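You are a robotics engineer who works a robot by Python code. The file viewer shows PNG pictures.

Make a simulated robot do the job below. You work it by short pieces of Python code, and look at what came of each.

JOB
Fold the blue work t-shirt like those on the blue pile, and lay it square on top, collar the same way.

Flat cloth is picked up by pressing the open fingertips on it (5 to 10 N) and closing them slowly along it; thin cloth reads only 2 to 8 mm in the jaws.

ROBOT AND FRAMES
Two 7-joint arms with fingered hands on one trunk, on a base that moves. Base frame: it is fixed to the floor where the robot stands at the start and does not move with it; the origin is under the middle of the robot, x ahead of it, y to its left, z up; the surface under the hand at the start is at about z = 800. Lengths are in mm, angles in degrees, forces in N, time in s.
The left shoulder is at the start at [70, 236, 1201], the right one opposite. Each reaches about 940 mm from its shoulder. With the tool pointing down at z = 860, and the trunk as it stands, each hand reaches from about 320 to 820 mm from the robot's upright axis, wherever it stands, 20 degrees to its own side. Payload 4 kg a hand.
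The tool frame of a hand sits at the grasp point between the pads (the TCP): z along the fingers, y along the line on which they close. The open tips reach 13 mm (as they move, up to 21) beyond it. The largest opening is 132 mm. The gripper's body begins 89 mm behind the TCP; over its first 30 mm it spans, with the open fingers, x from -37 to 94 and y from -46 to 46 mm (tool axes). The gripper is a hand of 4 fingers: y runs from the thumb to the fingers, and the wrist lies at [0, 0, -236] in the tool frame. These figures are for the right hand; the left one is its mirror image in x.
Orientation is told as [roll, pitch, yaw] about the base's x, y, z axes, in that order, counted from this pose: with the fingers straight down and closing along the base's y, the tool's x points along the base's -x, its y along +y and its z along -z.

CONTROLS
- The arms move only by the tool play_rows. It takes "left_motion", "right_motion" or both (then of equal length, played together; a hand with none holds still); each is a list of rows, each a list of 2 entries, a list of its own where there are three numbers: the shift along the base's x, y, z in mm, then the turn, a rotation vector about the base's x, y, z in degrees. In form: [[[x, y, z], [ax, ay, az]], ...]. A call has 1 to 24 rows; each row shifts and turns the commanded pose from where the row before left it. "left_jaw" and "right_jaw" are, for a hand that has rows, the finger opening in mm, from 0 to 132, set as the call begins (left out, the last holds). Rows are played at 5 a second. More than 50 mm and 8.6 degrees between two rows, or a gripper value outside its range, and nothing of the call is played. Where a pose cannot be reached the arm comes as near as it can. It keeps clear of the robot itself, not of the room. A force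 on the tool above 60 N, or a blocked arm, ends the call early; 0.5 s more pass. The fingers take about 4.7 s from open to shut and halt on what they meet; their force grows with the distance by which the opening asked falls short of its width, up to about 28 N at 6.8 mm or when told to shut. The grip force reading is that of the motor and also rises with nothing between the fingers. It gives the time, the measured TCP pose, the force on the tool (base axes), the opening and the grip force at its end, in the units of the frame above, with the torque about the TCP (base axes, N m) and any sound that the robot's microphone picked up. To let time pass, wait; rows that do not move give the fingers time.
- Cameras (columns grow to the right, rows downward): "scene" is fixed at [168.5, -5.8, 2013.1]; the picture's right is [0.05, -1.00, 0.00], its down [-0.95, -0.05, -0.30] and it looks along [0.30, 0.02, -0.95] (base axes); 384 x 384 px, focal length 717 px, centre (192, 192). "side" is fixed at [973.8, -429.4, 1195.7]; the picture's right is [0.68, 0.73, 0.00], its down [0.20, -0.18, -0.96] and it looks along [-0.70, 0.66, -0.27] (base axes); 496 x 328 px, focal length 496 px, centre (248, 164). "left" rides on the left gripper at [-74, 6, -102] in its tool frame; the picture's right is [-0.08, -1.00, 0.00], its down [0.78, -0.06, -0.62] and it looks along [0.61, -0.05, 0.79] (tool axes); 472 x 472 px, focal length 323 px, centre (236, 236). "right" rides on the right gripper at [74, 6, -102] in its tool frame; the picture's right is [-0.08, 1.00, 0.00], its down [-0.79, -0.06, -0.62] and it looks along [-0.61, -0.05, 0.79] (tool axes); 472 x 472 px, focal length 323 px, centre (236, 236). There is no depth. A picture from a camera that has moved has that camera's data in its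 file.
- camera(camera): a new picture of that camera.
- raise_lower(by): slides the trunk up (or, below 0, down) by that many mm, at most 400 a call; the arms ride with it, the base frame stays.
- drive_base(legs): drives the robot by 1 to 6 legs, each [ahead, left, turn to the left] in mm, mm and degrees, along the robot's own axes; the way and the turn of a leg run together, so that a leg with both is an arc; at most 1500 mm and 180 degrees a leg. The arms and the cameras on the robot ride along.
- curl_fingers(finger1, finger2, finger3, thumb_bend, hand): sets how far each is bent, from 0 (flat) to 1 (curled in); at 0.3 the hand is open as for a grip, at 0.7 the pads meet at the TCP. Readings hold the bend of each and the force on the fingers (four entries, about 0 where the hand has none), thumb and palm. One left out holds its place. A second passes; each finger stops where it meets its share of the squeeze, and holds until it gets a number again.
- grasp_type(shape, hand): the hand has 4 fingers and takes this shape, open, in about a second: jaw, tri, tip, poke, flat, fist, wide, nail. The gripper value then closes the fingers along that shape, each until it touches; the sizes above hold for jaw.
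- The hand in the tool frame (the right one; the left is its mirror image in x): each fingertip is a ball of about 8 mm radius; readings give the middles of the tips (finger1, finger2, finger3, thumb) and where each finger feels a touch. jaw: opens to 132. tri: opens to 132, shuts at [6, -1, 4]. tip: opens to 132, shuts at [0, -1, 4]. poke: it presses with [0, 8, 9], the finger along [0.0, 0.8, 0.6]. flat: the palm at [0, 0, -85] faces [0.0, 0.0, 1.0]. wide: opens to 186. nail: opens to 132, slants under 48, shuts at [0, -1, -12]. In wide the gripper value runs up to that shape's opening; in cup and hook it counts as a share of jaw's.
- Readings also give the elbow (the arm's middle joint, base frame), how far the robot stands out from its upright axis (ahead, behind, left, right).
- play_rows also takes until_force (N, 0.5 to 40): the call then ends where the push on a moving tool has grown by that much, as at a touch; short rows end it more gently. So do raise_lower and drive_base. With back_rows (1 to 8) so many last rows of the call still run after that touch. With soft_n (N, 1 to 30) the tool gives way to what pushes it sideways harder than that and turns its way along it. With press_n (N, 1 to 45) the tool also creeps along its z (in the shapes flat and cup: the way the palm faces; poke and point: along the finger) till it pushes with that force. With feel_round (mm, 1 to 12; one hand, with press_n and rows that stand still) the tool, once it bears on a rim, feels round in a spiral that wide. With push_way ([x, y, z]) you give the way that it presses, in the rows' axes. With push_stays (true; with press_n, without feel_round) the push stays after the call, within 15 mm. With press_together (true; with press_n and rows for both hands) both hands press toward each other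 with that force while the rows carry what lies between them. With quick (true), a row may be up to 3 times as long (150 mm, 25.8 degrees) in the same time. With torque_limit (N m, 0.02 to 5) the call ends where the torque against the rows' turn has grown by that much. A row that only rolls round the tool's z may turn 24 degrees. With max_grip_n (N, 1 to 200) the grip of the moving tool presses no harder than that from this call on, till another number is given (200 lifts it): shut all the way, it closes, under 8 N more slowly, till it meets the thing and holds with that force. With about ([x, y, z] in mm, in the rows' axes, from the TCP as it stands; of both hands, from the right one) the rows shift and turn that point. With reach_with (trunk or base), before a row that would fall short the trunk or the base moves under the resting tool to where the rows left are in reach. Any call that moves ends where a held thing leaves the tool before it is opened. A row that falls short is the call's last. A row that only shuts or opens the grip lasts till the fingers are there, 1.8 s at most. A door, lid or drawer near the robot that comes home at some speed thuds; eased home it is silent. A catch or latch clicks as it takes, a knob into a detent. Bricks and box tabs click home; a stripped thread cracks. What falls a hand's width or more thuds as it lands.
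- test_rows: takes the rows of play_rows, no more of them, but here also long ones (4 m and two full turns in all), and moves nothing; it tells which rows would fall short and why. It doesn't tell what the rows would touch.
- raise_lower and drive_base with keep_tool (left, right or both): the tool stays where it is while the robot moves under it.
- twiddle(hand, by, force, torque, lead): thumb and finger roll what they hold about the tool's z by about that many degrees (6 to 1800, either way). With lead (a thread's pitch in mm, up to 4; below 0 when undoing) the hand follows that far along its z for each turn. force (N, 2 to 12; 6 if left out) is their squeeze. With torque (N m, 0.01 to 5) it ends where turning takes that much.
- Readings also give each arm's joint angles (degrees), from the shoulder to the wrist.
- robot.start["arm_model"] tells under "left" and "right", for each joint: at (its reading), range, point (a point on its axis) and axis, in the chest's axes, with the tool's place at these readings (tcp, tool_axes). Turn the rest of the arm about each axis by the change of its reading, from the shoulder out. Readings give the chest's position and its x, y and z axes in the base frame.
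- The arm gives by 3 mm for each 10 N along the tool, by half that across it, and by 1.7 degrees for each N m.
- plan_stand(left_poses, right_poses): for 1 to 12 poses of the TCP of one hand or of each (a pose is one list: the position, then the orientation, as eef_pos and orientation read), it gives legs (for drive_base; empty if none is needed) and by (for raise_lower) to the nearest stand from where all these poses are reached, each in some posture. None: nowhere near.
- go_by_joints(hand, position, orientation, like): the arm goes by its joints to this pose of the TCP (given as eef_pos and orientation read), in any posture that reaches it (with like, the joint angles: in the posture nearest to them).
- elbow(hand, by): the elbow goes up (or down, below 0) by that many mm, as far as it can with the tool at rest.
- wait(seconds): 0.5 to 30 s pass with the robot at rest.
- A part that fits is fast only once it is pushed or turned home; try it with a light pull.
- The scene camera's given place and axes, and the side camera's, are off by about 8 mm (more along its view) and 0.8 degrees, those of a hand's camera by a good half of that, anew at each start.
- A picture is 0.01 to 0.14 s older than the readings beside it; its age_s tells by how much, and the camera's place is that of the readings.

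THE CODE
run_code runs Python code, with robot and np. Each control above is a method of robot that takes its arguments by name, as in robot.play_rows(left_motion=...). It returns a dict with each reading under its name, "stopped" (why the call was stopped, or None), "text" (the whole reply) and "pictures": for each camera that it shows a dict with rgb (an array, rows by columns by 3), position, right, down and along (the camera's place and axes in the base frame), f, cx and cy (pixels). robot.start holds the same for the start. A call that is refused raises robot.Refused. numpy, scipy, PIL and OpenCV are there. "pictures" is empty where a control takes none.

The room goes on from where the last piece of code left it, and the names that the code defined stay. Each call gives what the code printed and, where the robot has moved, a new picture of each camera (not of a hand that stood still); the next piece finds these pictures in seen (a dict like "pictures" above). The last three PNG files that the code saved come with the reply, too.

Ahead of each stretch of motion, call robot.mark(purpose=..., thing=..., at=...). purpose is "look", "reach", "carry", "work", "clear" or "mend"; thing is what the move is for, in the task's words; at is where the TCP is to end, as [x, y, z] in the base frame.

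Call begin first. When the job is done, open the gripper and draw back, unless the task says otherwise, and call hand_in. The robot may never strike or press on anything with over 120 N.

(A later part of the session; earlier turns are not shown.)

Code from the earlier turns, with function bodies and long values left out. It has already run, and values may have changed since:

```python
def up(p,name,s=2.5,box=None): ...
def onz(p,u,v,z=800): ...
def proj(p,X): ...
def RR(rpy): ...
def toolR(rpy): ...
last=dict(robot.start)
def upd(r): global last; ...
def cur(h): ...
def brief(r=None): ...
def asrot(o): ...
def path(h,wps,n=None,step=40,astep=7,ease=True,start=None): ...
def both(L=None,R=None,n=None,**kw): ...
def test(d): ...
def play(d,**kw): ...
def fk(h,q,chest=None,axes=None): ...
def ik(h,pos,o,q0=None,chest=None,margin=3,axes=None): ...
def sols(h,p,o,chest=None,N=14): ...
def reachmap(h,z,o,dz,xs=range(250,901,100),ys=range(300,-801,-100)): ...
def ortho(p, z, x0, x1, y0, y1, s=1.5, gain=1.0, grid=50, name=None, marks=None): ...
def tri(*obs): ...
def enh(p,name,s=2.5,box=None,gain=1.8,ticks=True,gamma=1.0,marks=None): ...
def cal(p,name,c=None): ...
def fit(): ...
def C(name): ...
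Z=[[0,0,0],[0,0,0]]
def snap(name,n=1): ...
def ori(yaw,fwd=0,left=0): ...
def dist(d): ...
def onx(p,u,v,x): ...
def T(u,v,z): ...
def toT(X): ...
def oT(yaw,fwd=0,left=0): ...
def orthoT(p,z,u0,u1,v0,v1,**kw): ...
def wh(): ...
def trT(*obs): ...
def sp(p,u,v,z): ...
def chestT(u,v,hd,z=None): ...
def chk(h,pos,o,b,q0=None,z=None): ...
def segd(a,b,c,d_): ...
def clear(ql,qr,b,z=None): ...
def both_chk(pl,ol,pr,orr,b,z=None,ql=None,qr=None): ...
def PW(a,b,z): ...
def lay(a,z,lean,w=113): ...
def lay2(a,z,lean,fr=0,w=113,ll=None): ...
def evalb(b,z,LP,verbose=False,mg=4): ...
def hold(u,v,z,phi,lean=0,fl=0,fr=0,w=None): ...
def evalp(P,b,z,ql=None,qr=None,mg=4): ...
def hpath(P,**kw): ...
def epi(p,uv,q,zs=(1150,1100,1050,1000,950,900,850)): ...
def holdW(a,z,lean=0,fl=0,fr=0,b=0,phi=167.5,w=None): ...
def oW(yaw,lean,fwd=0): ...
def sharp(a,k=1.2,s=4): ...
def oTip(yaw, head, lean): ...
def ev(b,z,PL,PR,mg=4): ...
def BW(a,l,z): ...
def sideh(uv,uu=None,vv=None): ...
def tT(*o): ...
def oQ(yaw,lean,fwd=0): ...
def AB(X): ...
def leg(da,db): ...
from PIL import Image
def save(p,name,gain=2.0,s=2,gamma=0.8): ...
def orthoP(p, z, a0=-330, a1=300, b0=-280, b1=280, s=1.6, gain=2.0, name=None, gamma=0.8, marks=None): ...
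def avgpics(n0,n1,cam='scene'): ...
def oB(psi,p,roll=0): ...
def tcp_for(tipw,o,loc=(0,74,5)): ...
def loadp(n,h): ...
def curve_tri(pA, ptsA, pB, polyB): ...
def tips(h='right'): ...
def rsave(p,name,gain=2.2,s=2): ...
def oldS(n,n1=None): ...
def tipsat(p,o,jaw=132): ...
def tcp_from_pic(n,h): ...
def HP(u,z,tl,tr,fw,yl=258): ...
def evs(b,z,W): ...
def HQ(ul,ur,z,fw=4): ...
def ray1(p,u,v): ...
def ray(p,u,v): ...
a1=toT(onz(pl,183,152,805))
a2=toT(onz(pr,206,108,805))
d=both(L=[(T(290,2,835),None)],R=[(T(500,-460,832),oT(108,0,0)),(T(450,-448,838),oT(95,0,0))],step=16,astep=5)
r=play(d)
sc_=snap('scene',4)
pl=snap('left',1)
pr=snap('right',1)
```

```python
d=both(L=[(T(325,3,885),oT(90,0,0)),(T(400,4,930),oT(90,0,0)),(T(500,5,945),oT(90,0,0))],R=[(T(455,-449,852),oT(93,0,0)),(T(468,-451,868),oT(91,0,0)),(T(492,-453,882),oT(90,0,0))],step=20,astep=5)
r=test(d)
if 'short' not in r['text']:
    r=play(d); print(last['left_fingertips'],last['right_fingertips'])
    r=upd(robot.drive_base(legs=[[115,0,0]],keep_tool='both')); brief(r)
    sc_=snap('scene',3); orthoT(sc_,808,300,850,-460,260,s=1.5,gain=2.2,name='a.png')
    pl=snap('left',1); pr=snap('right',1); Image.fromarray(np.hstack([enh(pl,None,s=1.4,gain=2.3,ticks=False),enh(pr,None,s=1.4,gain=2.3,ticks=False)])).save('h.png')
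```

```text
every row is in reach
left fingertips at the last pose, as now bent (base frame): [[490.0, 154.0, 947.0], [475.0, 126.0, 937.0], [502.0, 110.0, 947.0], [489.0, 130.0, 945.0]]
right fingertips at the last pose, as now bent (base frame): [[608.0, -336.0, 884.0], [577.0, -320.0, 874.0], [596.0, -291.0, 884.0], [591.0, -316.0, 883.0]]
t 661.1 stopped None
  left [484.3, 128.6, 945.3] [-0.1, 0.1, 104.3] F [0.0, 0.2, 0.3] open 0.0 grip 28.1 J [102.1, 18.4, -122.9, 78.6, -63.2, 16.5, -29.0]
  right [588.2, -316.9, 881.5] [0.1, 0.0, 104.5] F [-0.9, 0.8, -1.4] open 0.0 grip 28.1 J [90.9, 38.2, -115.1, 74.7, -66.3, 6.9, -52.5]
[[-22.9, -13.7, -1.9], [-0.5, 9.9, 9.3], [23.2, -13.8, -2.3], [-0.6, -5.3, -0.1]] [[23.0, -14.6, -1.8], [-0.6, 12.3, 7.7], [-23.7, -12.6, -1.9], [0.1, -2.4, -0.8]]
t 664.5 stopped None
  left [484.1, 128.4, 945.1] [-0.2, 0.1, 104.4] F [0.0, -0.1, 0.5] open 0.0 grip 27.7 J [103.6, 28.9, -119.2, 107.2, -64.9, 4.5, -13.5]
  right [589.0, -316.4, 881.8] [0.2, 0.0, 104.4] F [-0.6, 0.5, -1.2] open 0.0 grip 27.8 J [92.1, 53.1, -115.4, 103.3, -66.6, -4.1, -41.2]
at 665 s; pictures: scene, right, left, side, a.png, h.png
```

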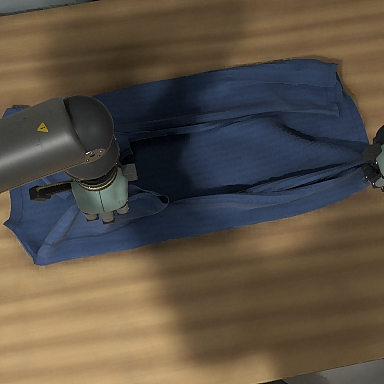

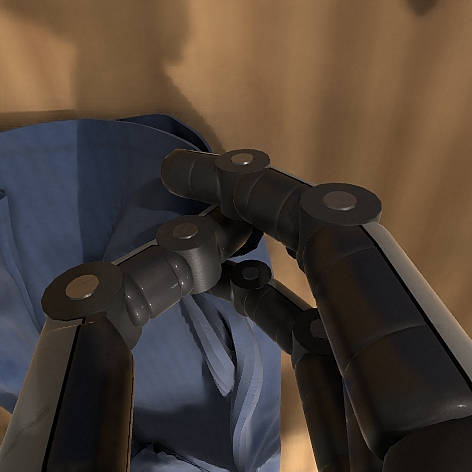

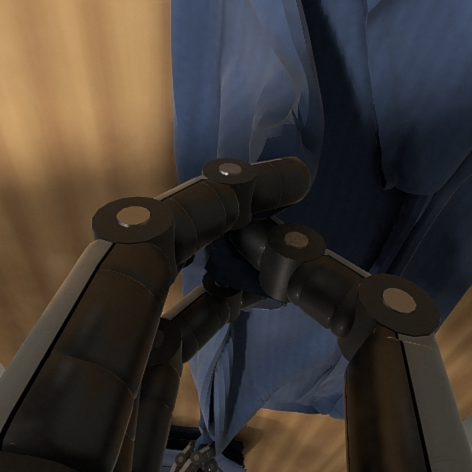

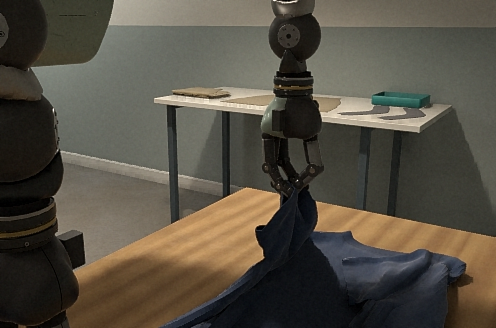

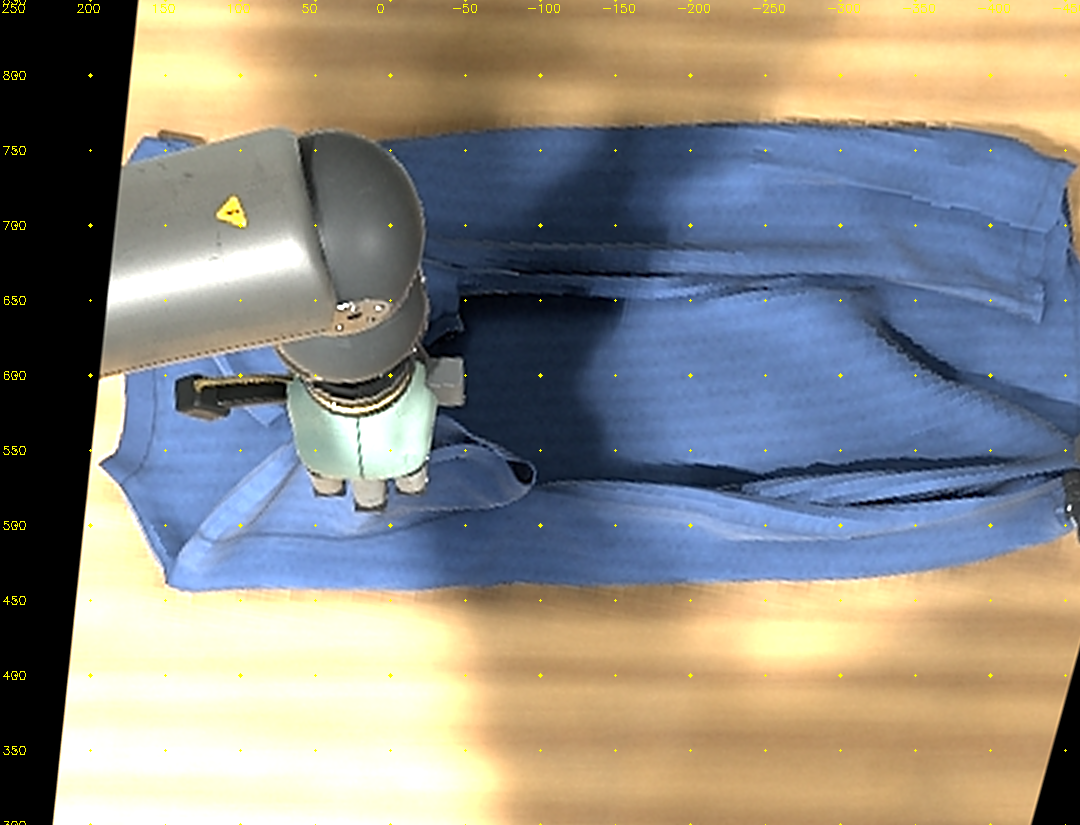

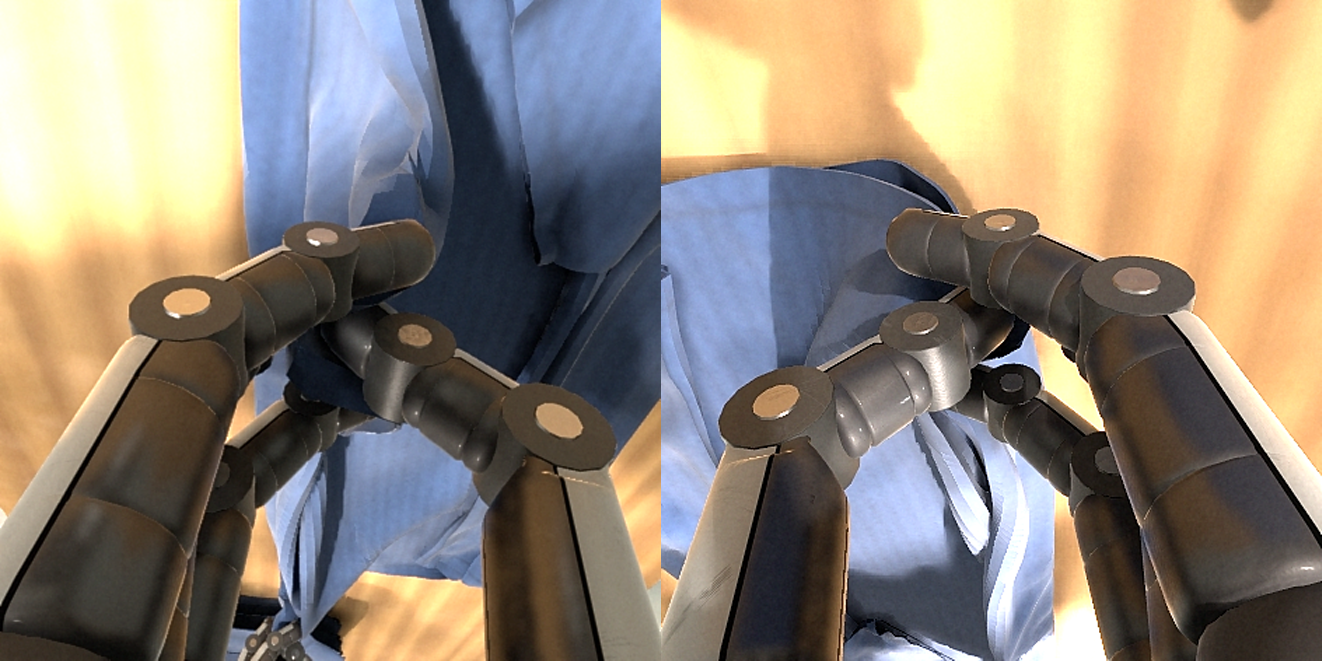

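```python
d=both(L=[(T(580,8,915),oT(90,-2,0)),(T(640,10,875),oT(90,-5,0)),(T(672,10,848),oT(90,-8,0))],R=[(T(540,-454,872),oT(90,-4,0)),(T(575,-454,855),oT(90,-8,0)),(T(595,-454,840),oT(90,-10,0))],step=18,astep=5)
r=test(d)
if 'short' not in r['text']:
    r=play(d); print(last['left_fingertips'],last['right_fingertips'])
    sc_=snap('scene',4); orthoT(sc_,812,400,850,-460,260,s=1.8,gain=2.2,name='a.png')
    pl=snap('left',1); pr=snap('right',1); Image.fromarray(np.hstack([enh(pl,None,s=1.4,gain=2.3,ticks=False),enh(pr,None,s=1.4,gain=2.3,ticks=False)])).save('h.png')
```

```text
left hand would fall short: row 14 (row 14: joint 3 at its end (1 is at the shoulder); short by 4.0 mm and 0.0 degrees; another posture of the arm reaches the last pose; with reach_with the robot looks for a place from which the rows are in reach)
left fingertips at the last pose, as now bent (base frame): [[656.0, 201.0, 848.0], [638.0, 173.0, 840.0], [668.0, 157.0, 848.0], [653.0, 177.0, 847.0]]
right fingertips at the last pose, as now bent (base frame): [[708.0, -312.0, 839.0], [676.0, -296.0, 834.0], [696.0, -268.0, 840.0], [691.0, -293.0, 841.0]]
at 665 s; pictures: scene, side
```

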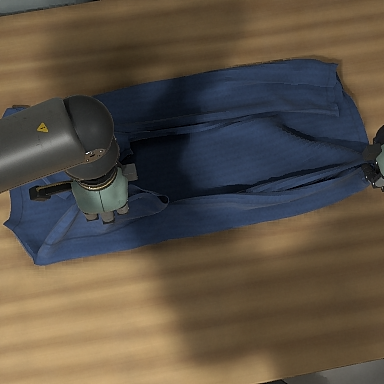

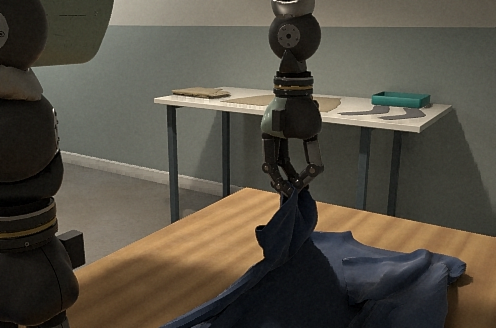

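```python
d=both(L=[(T(580,8,915),oT(90,0,0)),(T(640,10,875),oT(90,0,0)),(T(668,10,848),oT(90,0,0))],R=[(T(540,-454,872),oT(90,-4,0)),(T(575,-454,855),oT(90,-8,0)),(T(595,-454,840),oT(90,-10,0))],step=18,astep=5)
r=test(d)
if 'short' not in r['text']:
    r=play(d); print(last['left_fingertips'],last['right_fingertips'])
    sc_=snap('scene',4); orthoT(sc_,812,400,850,-460,260,s=1.8,gain=2.2,name='a.png')
    pl=snap('left',1); pr=snap('right',1); Image.fromarray(np.hstack([enh(pl,None,s=1.4,gain=2.3,ticks=False),enh(pr,None,s=1.4,gain=2.3,ticks=False)])).save('h.png')
```

```text
every row is in reach
left fingertips at the last pose, as now bent (base frame): [[651.0, 200.0, 850.0], [635.0, 172.0, 839.0], [664.0, 156.0, 850.0], [649.0, 176.0, 848.0]]
right fingertips at the last pose, as now bent (base frame): [[708.0, -312.0, 839.0], [676.0, -296.0, 834.0], [696.0, -268.0, 840.0], [691.0, -293.0, 841.0]]
t 667.7 stopped None
  left [645.4, 174.3, 848.2] [-0.2, 0.2, 104.3] F [0.1, 0.2, 0.2] open 0.0 grip 27.6 J [88.2, 7.9, -127.3, 50.7, -57.8, 21.0, -40.2]
  right [688.9, -293.4, 839.8] [9.8, 0.1, 104.5] F [-0.9, 0.5, -1.0] open 0.0 grip 27.7 J [85.3, 28.6, -118.5, 57.0, -69.9, 17.4, -59.8]
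[[-22.9, -13.7, -1.9], [-0.5, 9.9, 9.3], [23.2, -13.8, -2.3], [-0.6, -5.3, -0.1]] [[23.0, -14.6, -1.8], [0.0, 12.5, 7.8], [-23.7, -12.6, -1.9], [-0.3, -1.0, -1.6]]
at 668 s; pictures: scene, right, left, side, a.png, h.png
```

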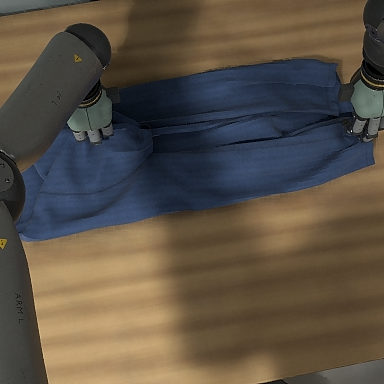

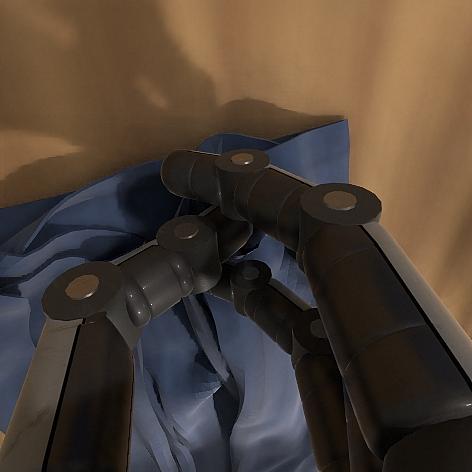

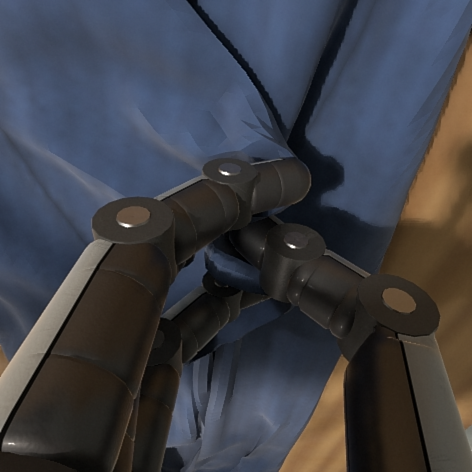

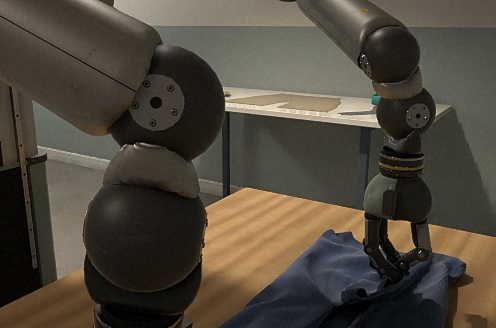

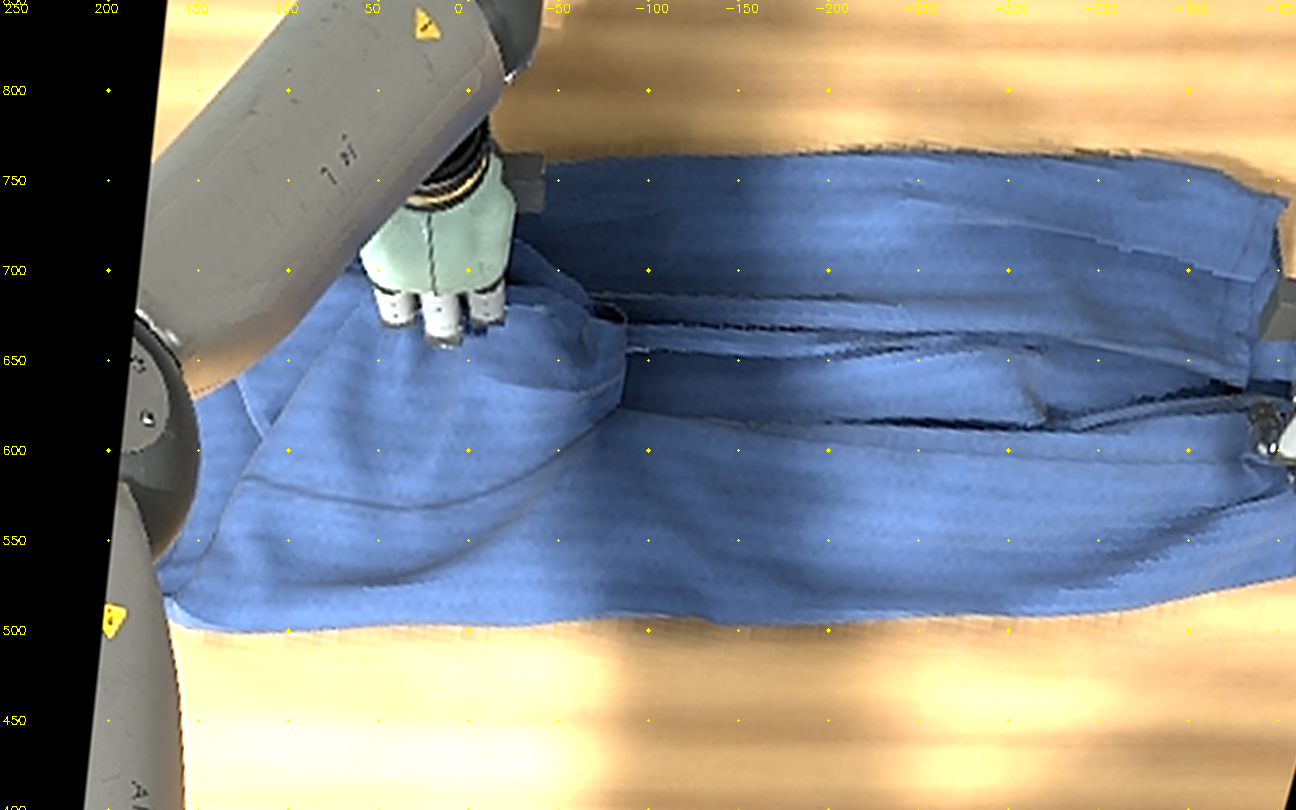

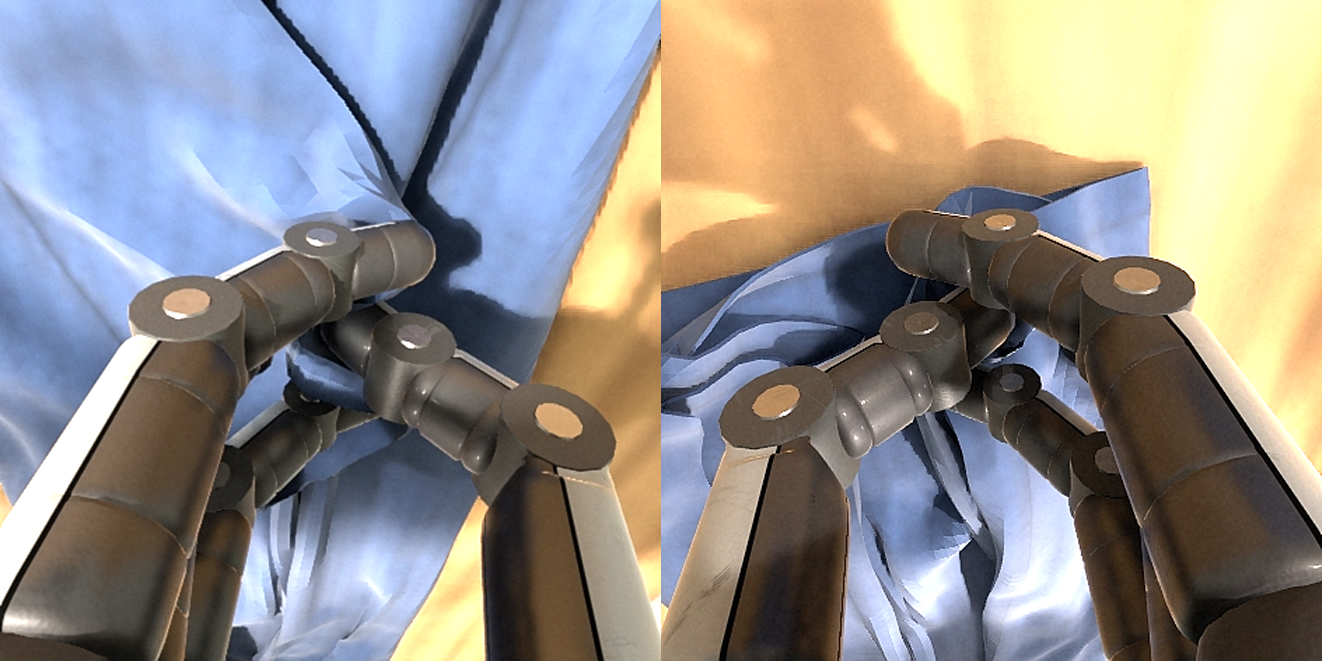

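```python
d=both(L=[(T(668,10,836),oT(90,3,0))],R=[(T(590,-454,829),oT(90,-6,0))],step=8,astep=4)
r=play(d,until_force=5)
robot.mark(purpose='clear',thing='blue work t-shirt: let go of the near side',at=T(690,10,890).round(0).tolist())
r=upd(robot.play_rows(left_motion=[Z]*9,right_motion=[Z]*9,left_jaw=48,right_jaw=48)); brief(r)
d=both(L=[(T(686,12,850),oT(90,7,0)),(T(698,18,892),oT(90,8,0))],R=[(T(606,-458,843),oT(90,-2,0)),(T(618,-462,885),oT(90,0,0))],step=14,astep=4)
r=test(d)
if 'short' not in r['text']:
    r=play(d)
    sc_=snap('scene',4); orthoT(sc_,812,400,850,-460,260,s=1.8,gain=2.2,name='a.png')
    pl=snap('left',1); pr=snap('right',1); Image.fromarray(np.hstack([enh(pl,None,s=1.4,gain=2.3,ticks=False),enh(pr,None,s=1.4,gain=2.3,ticks=False)])).save('h.png')
```

```text
t 669.2 stopped None
  left [644.2, 175.6, 835.4] [-2.7, -0.3, 104.4] F [-0.1, 0.0, 0.8] open 0.0 grip 27.5 J [87.5, 9.6, -126.6, 54.2, -55.6, 15.9, -38.4]
  right [684.1, -293.8, 829.3] [6.0, -0.1, 104.2] F [-0.7, 0.2, -0.8] open 0.0 grip 28.4 J [84.7, 33.1, -116.7, 64.7, -65.9, 11.4, -56.1]
t 671.9 stopped None
  left [644.2, 175.6, 835.5] [-2.7, -0.3, 104.4] F [0.0, 0.0, 0.6] open 48.8 grip 0.0 J [87.5, 9.6, -126.6, 54.2, -55.6, 15.9, -38.4]
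  right [684.0, -293.9, 829.4] [6.1, -0.1, 104.2] F [-0.6, 0.4, -1.1] open 48.6 grip 0.0 J [84.7, 33.1, -116.7, 64.7, -66.0, 11.4, -56.1]
every row is in reach
left fingertips at the last pose, as now bent (base frame): [[636.0, 204.0, 883.0], [642.0, 182.0, 883.0], [647.0, 160.0, 883.0], [705.0, 198.0, 894.0]]
right fingertips at the last pose, as now bent (base frame): [[687.0, -325.0, 880.0], [682.0, -303.0, 880.0], [676.0, -281.0, 880.0], [746.0, -287.0, 881.0]]
t 673.6 stopped None
  left [672.0, 189.6, 892.0] [-8.0, 0.2, 104.3] F [0.2, 0.3, 0.5] open 48.8 grip 0.1 J [93.2, 13.1, -124.4, 59.2, -56.0, 13.0, -38.2]
  right [712.9, -295.6, 884.2] [0.4, 0.2, 104.3] F [-0.7, 0.1, -1.2] open 48.6 grip 0.0 J [90.3, 37.1, -114.6, 70.3, -67.2, 8.2, -55.3]
at 674 s; pictures: scene, right, left, side, a.png, h.png
```

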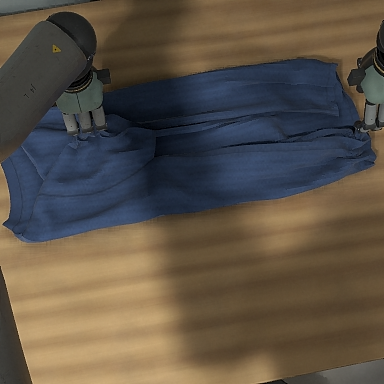

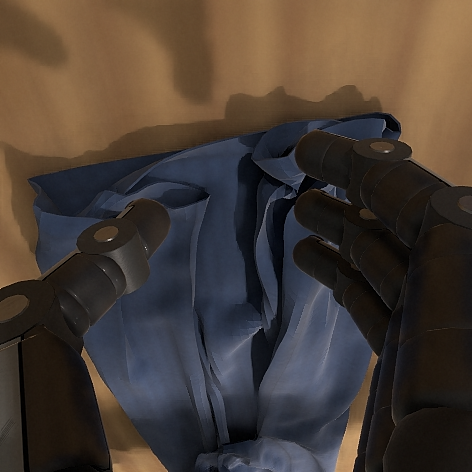

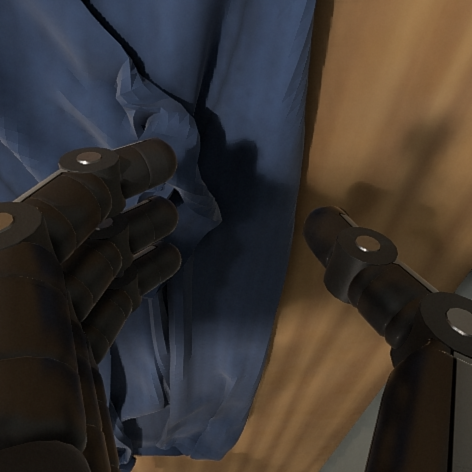

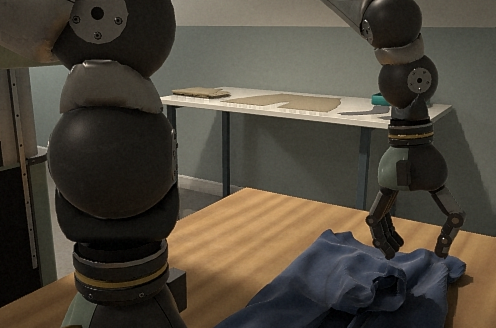

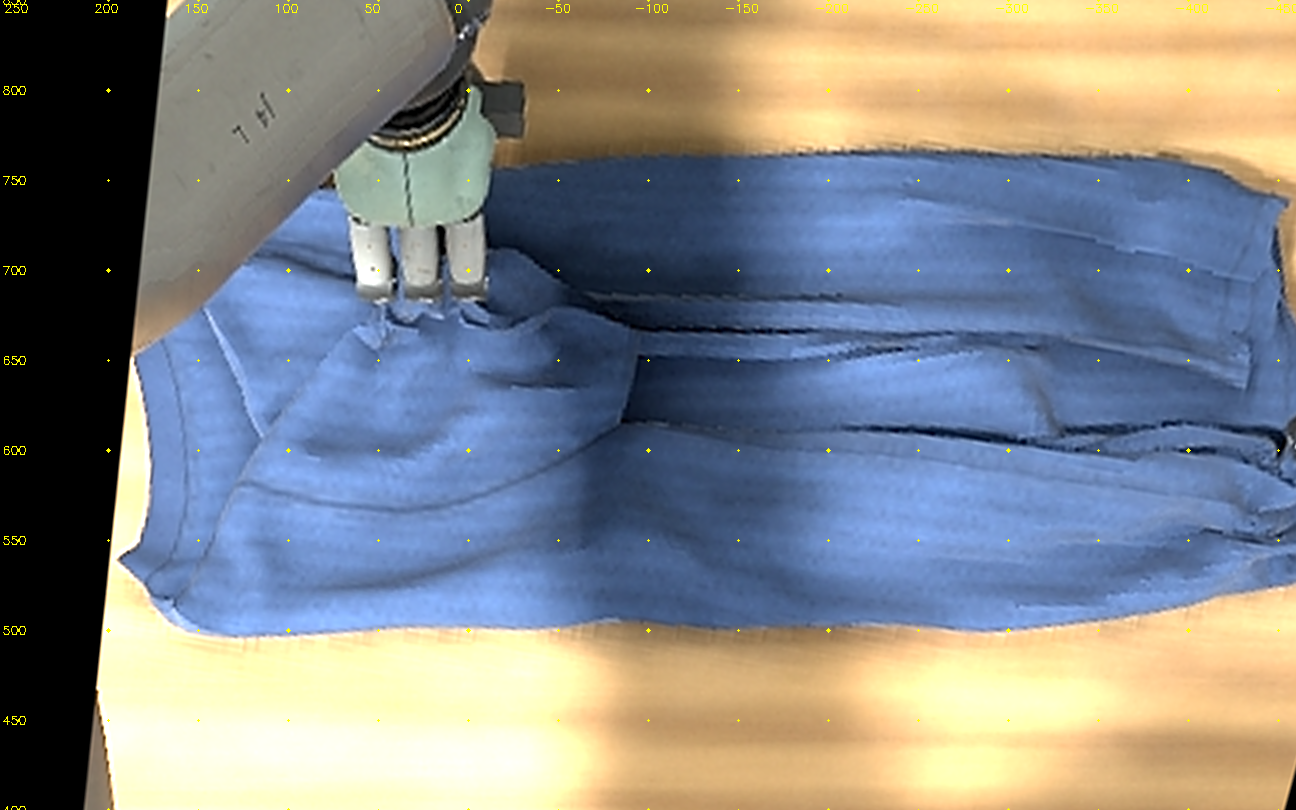

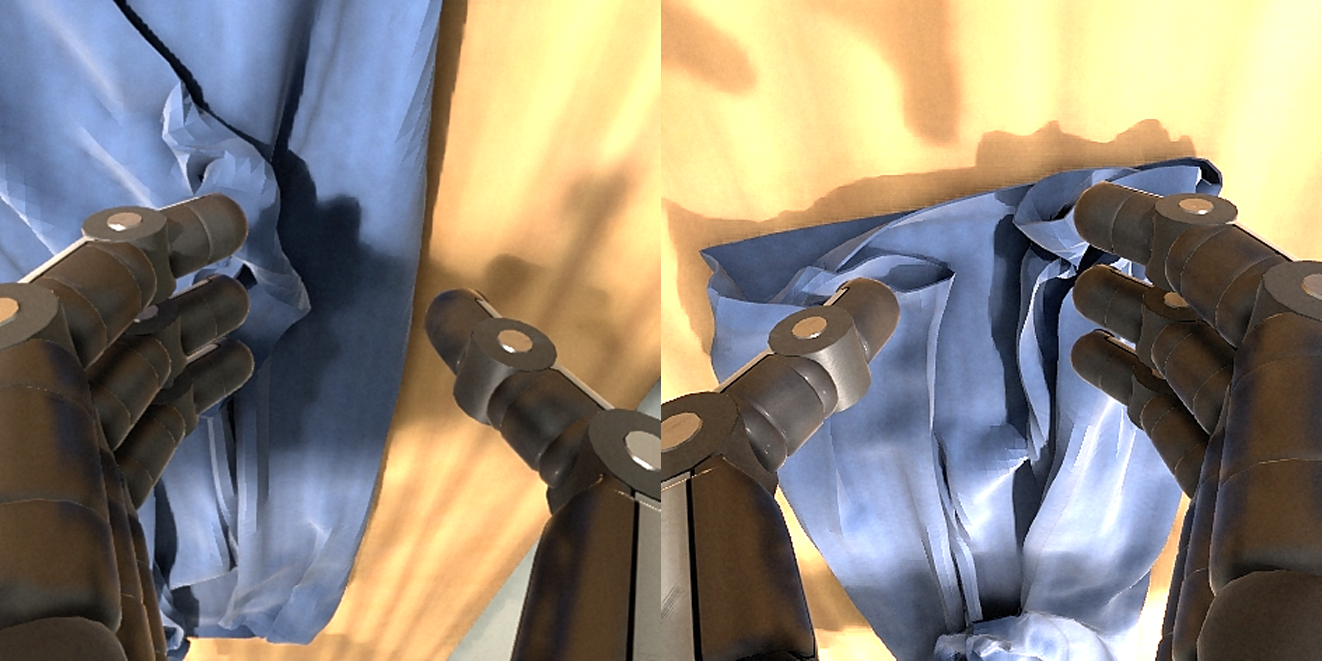

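```python
prev=None
for n in range(430,632):
    try:
        a=(tcp_from_pic(n,'left'),tcp_from_pic(n,'right'))
    except Exception as e: continue
    if prev is None or np.abs(np.array(a[0][0]+a[1][0])-np.array(prev[0][0]+prev[1][0])).max()>8: print(n,a); prev=a
def evp(b,z,PL,PR,ql=None,qr=None,mg=4):
    ql=np.array(last['left_joint angles'] if ql is None else ql); qr=np.array(last['right_joint angles'] if qr is None else qr); c,A=chestT(*b,z=z); print(b,z)
    for (p1,o1),(p2,o2) in zip(PL,PR):
        ql,e1=ik('left',np.array(p1,float),o1,q0=ql,chest=c,axes=A,margin=mg); qr,e2=ik('right',np.array(p2,float),o2,q0=qr,chest=c,axes=A,margin=mg)
        print(' ',toT(p1).round(0),toT(p2).round(0),'L',ql.round(0),round(e1,1),'R',qr.round(0),round(e2,1),clear(ql,qr,b,z)[0])
    return ql,qr
WF=[(150,817,0),(110,900,-8),(-20,950,0),(-200,945,12),(-360,895,18),(-470,840,20)]
PLf=[(T(735,v,z),oT(0,6,l)) for v,z,l in WF]; PRf=[(T(520,v,z),oT(0,0,l)) for v,z,l in WF]
for b in [(5,-138,0),(20,-40,0),(20,-220,0)]: evp(b,1311,PLf,PRf,ql=[90,13,-124,59,-56,13,-120])
```

```text
432 (([652.0, 59.0, 842.0], [0.0, 0.0, -1.0], [-0.64, -0.76, -0.0]), ([570.0, -459.0, 950.0], [-0.01, 0.01, -1.0], [-1.0, -0.0, 0.0]))
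447 (([700.0, 145.0, 929.0], [-0.01, 0.0, -1.0], [-0.98, -0.17, 0.0]), ([570.0, -459.0, 950.0], [-0.01, 0.01, -1.0], [-1.0, -0.0, 0.0]))
450 (([699.0, 145.0, 929.0], [-0.01, -0.0, -1.0], [-0.98, -0.17, 0.01]), ([657.0, -308.0, 950.0], [-0.01, 0.01, -1.0], [-1.0, -0.0, 0.0]))
458 (([756.0, 161.0, 880.0], [-0.0, 0.0, -1.0], [0.14, 0.99, 0.0]), ([527.0, 162.0, 880.0], [0.0, 0.0, -1.0], [-0.26, 0.96, -0.0]))
463 (([752.0, 157.0, 816.0], [-0.0, -0.0, -1.0], [0.14, 0.99, -0.0]), ([527.0, 158.0, 816.0], [0.01, -0.0, -1.0], [-0.26, 0.96, -0.01]))
470 (([751.0, 100.0, 892.0], [0.1, 0.1, -0.98], [-0.0, 0.99, 0.1]), ([522.0, 100.0, 891.0], [0.0, 0.18, -0.98], [-0.07, 0.98, 0.18]))
484 (([740.0, -392.0, 892.0], [0.11, 0.11, -0.98], [-0.01, 0.99, 0.1]), ([511.0, -393.0, 891.0], [0.0, 0.18, -0.98], [-0.08, 0.98, 0.18]))
522 (([740.0, -434.0, 832.0], [0.11, 0.14, -0.98], [-0.01, 0.99, 0.14]), ([511.0, -433.0, 832.0], [0.0, 0.17, -0.98], [-0.0, 0.98, 0.17]))
540 (([728.0, -454.0, 831.0], [0.07, 0.09, -0.99], [0.0, 0.99, 0.09]), ([523.0, -454.0, 831.0], [0.01, 0.09, -0.99], [0.0, 0.99, 0.09]))
556 (([723.0, -452.0, 821.0], [0.06, 0.1, -0.99], [0.0, 0.99, 0.1]), ([525.0, -450.0, 820.0], [0.01, 0.1, -0.99], [-0.0, 0.99, 0.1]))
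574 (([728.0, -433.0, 898.0], [0.06, 0.09, -0.99], [0.0, 0.99, 0.09]), ([521.0, -433.0, 897.0], [0.01, 0.09, -0.99], [-0.0, 0.99, 0.08]))
589 (([541.0, -452.0, 1200.0], [-0.14, -0.02, -0.99], [-0.97, -0.17, 0.14]), ([578.0, -658.0, 1201.0], [-0.14, -0.01, -0.99], [-0.97, -0.17, 0.14]))
601 (([264.0, -887.0, 1179.0], [-0.12, -0.53, -0.84], [-0.18, -0.82, 0.54]), ([469.0, -931.0, 1179.0], [0.03, -0.56, -0.82], [-0.23, -0.81, 0.54]))
631 (([292.0, -558.0, 1233.0], [-0.12, -0.53, -0.83], [-0.18, -0.82, 0.54]), ([496.0, -602.0, 1234.0], [0.03, -0.56, -0.82], [-0.22, -0.81, 0.54]))
(5, -138, 0) 1311
  [735. 150. 817.] [520. 150. 817.] L [  77.    5. -143.   16.  -46.   41. -142.] 1.6 R [ 60. -19. -78.  46. -69. -34.  52.] 91.9 117
  [735. 110. 900.] [520. 110. 900.] L [  90.   15. -130.   39.  -51.   34. -143.] 0.0 R [ 78. -19. -92.  54. -80. -12.  72.] 88.5 127
  [735. -20. 950.] [520. -20. 950.] L [  94.   -3. -134.   34.  -61.   34. -133.] 0.0 R [  91.  -11. -101.   64.  -80.    6.   76.] 0.0 40
  [ 735. -200.  945.] [ 520. -200.  945.] L [  94.  -19. -133.   35.  -63.   25. -119.] 68.2 R [ 88.  29. -98.  98. -70.   1.  69.] 0.0 96
  [ 735. -360.  895.] [ 520. -360.  895.] L [  63.  -19.  -51.   33.  -57.  -66. -168.] 156.4 R [  83.   52. -102.   98.  -61.    6.   46.] 0.0 157
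  [ 735. -470.  840.] [ 520. -470.  840.] L [  57.  -19.  -61.   39.  -46.  -60. -168.] 231.7 R [  79.   59. -107.   86.  -55.   14.   28.] 0.0 190
(20, -40, 0) 1311
  [735. 150. 817.] [520. 150. 817.] L [  83.    3. -140.   33.  -46.   30. -131.] 0.0 R [ 64. -19. -82.  42. -78. -28.  55.] 26.2 83
  [735. 110. 900.] [520. 110. 900.] L [  93.   10. -131.   49.  -48.   29. -129.] 0.0 R [  86.  -19. -106.   57.  -80.    3.   76.] 24.2 87
  [735. -20. 950.] [520. -20. 950.] L [  94.  -15. -143.   29.  -55.   42. -121.] 0.0 R [  91.    7. -100.   87.  -80.    2.   80.] 0.0 45
  [ 735. -200.  945.] [ 520. -200.  945.] L [  68.  -19.  -40.   28.  -66.  -69. -168.] 99.1 R [  89.   44. -100.  106.  -70.    2.   62.] 0.0 143
  [ 735. -360.  895.] [ 520. -360.  895.] L [  58.  -19.  -55.   41.  -51.  -64. -168.] 210.2 R [  85.   62. -105.   96.  -62.   11.   34.] 0.0 189
  [ 735. -470.  840.] [ 520. -470.  840.] L [  54.  -19.  -65.   45.  -41.  -57. -168.] 289.8 R [  81.   64. -110.   77.  -56.   22.   15.] 0.0 227
(20, -220, 0) 1311
  [735. 150. 817.] [520. 150. 817.] L [  79.   15. -143.   24.  -42.   39. -145.] 0.1 R [ 55. -19. -77.  51. -62. -37.  50.] 142.4 179
  [735. 110. 900.] [520. 110. 900.] L [  93.   24. -135.   44.  -47.   36. -145.] 0.0 R [ 75. -19. -88.  58. -76. -18.  72.] 139.8 184
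  [735. -20. 950.] [520. -20. 950.] L [  99.   11. -132.   51.  -57.   27. -133.] 0.0 R [ 88. -19. -98.  57. -80.   2.  76.] 23.2 84
  [ 735. -200.  945.] [ 520. -200.  945.] L [  94.  -19. -143.   30.  -64.   35. -122.] 24.4 R [ 84.  18. -93.  94. -74.  -3.  75.] 0.0 65
  [ 735. -360.  895.] [ 520. -360.  895.] L [  65.  -19.  -47.   27.  -62.  -70. -168.] 104.2 R [ 78.  44. -95. 102. -64.  -1.  55.] 0.0 134
  [ 735. -470.  840.] [ 520. -470.  840.] L [  58.  -19.  -57.   35.  -51.  -64. -168.] 175.7 R [ 74.  55. -99.  94. -56.   5.  37.] 0.0 168
at 674 s; pictures: none, as the robot has not moved
```

```python
x,y,h=last['robot x, y, heading']; b0=toT([x,y,0]); print(b0,h)
WF=[(150,817,0),(125,870,0),(95,897,6)]
PLf=[(T(735,v,z),oT(0,6,l)) for v,z,l in WF]; PRf=[(T(520,v,z),oT(0,0,l)) for v,z,l in WF]
ql,qr=evp((25,60,0),1311,PLf,PRf,ql=[90,13,-124,59,-56,13,-120])
WF=[(-450,897,6),(-470,860,8),(-480,835,8)]
PLf=[(T(735,v,z),oT(0,8,l)) for v,z,l in WF]; PRf=[(T(520,v,z),oT(0,0,l)) for v,z,l in WF]
evp((25,-490,0),1311,PLf,PRf,ql=ql,qr=qr);
robot.mark(purpose='reach',thing='blue work t-shirt: both shoulders',at=T(628,150,817).round(0).tolist())
r=upd(robot.drive_base(legs=[[float(25-b0[0]),float(65-b0[1]),0]])); brief(r); x,y,h=last['robot x, y, heading']; print(toT([x,y,0]),h)
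sc_=snap('scene',5); orthoT(sc_,812,420,830,-200,240,s=2.4,gain=2.4,name='a.png',grid=25);
```

```text
[   9.7 -141.1    0. ] 14.1
(25, 60, 0) 1311
  [735. 150. 817.] [520. 150. 817.] L [  77.  -11. -143.   18.  -50.   36. -128.] 1.3 R [ 70.  -7. -95.  60. -78. -15.  66.] 0.0 37
  [735. 125. 870.] [520. 125. 870.] L [  84.  -11. -136.   25.  -56.   32. -129.] 0.0 R [ 78.  -1. -97.  73. -80.  -9.  74.] 0.0 47
  [735.  95. 897.] [520.  95. 897.] L [  85.  -19. -143.   20.  -61.   36. -127.] 8.7 R [ 79.  10. -93.  85. -78.  -9.  74.] 0.0 43
(25, -490, 0) 1311
  [ 735. -450.  897.] [ 520. -450.  897.] L [  85.  -19. -143.   20.  -61.   35. -127.] 1.1 R [ 79.   9. -93.  84. -78.  -9.  74.] 0.0 39
  [ 735. -470.  860.] [ 520. -470.  860.] L [  83.  -19. -143.   23.  -58.   30. -122.] 16.8 R [ 75.  13. -95.  85. -73. -11.  70.] 0.0 56
  [ 735. -480.  835.] [ 520. -480.  835.] L [  81.  -19. -143.   23.  -55.   27. -121.] 25.0 R [ 73.  14. -96.  84. -70. -12.  67.] 0.0 62
t 675.7 stopped None
  left [636.1, 394.9, 891.4] [-8.0, 0.2, 104.3] F [-0.3, 0.4, 0.5] open 48.8 grip 0.1 J [93.2, 13.0, -124.4, 59.2, -56.1, 13.0, -38.2]
  right [677.0, -89.7, 885.1] [0.0, 0.1, 104.3] F [-0.8, 0.8, -1.6] open 48.6 grip 0.1 J [90.4, 37.5, -114.4, 70.9, -66.9, 7.8, -55.1]
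[19.9 68.4  0. ] 14.1
at 676 s; pictures: scene, right, left, side, a.png
```

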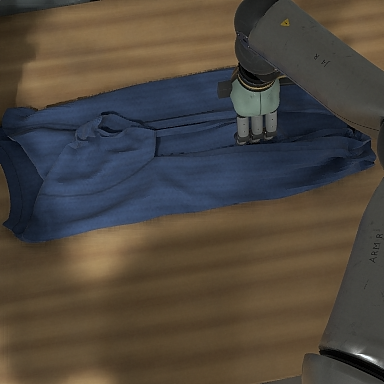

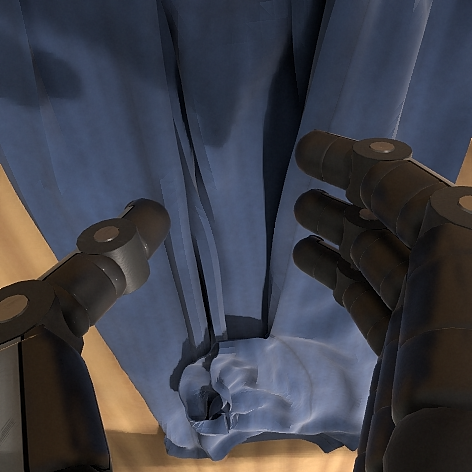

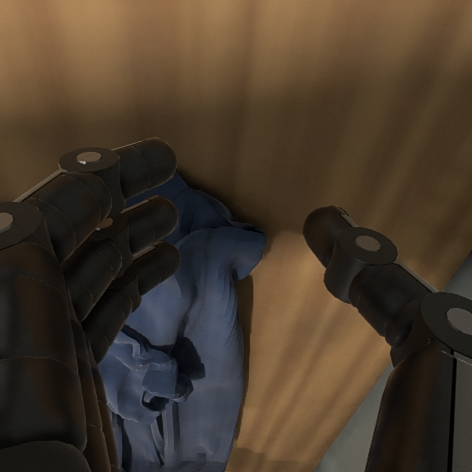

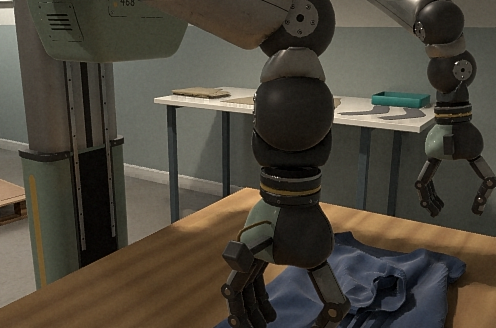

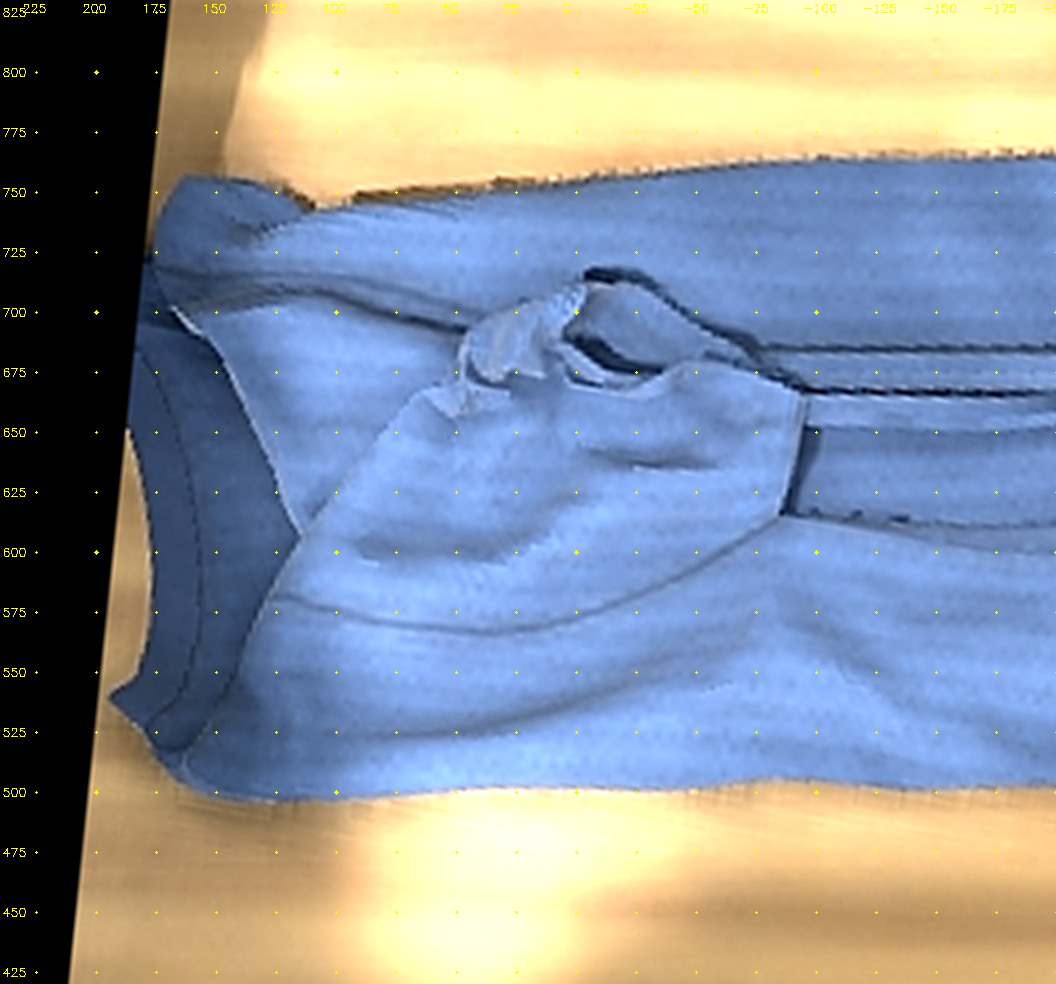

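```python
def evq(b,z,PL,PR,ql,qr,mg=5):
    c,A=chestT(*b,z=z); w=0; cl=999
    for (p1,o1),(p2,o2) in zip(PL,PR):
        ql,e1=ik('left',np.array(p1,float),o1,q0=ql,chest=c,axes=A,margin=mg); qr,e2=ik('right',np.array(p2,float),o2,q0=qr,chest=c,axes=A,margin=mg)
        w=max(w,e1,e2); cl=min(cl,clear(ql,qr,b,z)[0])
    return round(w,1),cl,ql.round(0).tolist(),qr.round(0).tolist()
WF=[(152,817,0),(95,897,6),(60,835,8)]
PLf=[(T(733,v,z),oT(0,8,l)) for v,z,l in WF]; PRf=[(T(520,v,z),oT(0,0,l)) for v,z,l in WF]
for hd in (-15,-30,-45):
    for v in (70,150,250,350):
        for u in (30,):
            print(hd,u,v,evq((u,v,hd),1311,PLf,PRf,np.array([90,13,-124,59,-56,13,-100.]),np.array([90,30,-110,80,-65,5,70.])))
```

```text
-15 30 70 (np.float64(27.3), 103, [87.0, 2.0, -135.0, 45.0, -57.0, 17.0, -112.0], [73.0, -3.0, -97.0, 69.0, -72.0, -9.0, 56.0])
-15 30 150 (np.float64(8.5), 75, [78.0, -15.0, -142.0, 18.0, -61.0, 29.0, -117.0], [83.0, 6.0, -112.0, 80.0, -59.0, 2.0, 60.0])
-15 30 250 (np.float64(51.8), 83, [82.0, -18.0, -142.0, 26.0, -54.0, 27.0, -105.0], [85.0, 18.0, -114.0, 85.0, -58.0, 3.0, 52.0])
-15 30 350 (np.float64(107.9), 87, [82.0, -18.0, -130.0, 30.0, -53.0, 15.0, -106.0], [87.0, 28.0, -117.0, 83.0, -56.0, 6.0, 41.0])
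-30 30 70 (np.float64(91.8), 166, [92.0, 29.0, -133.0, 70.0, -57.0, 5.0, -105.0], [65.0, -18.0, -88.0, 55.0, -75.0, -19.0, 39.0])
-30 30 150 (np.float64(49.3), 131, [89.0, 16.0, -132.0, 56.0, -59.0, 12.0, -104.0], [73.0, -14.0, -98.0, 56.0, -72.0, -5.0, 39.0])
-30 30 250 (np.float64(4.6), 89, [79.0, -7.0, -142.0, 18.0, -62.0, 31.0, -110.0], [75.0, -2.0, -98.0, 61.0, -72.0, -3.0, 32.0])
-30 30 350 (np.float64(52.0), 91, [79.0, -13.0, -142.0, 17.0, -58.0, 29.0, -103.0], [86.0, 4.0, -120.0, 64.0, -57.0, 16.0, 35.0])
-45 30 70 (np.float64(135.4), 279, [94.0, 55.0, -131.0, 85.0, -59.0, -4.0, -104.0], [9.0, -18.0, -61.0, 83.0, -7.0, -88.0, -64.0])
-45 30 150 (np.float64(111.3), 230, [93.0, 42.0, -132.0, 76.0, -58.0, 2.0, -99.0], [63.0, -18.0, -88.0, 59.0, -73.0, -20.0, 26.0])
-45 30 250 (np.float64(68.7), 178, [89.0, 25.0, -131.0, 58.0, -60.0, 11.0, -98.0], [69.0, -18.0, -90.0, 47.0, -74.0, -11.0, 17.0])
-45 30 350 (np.float64(35.5), 105, [79.0, 1.0, -142.0, 18.0, -62.0, 33.0, -104.0], [79.0, -18.0, -113.0, 39.0, -66.0, 16.0, 17.0])
at 676 s; pictures: none, as the robot has not moved
```

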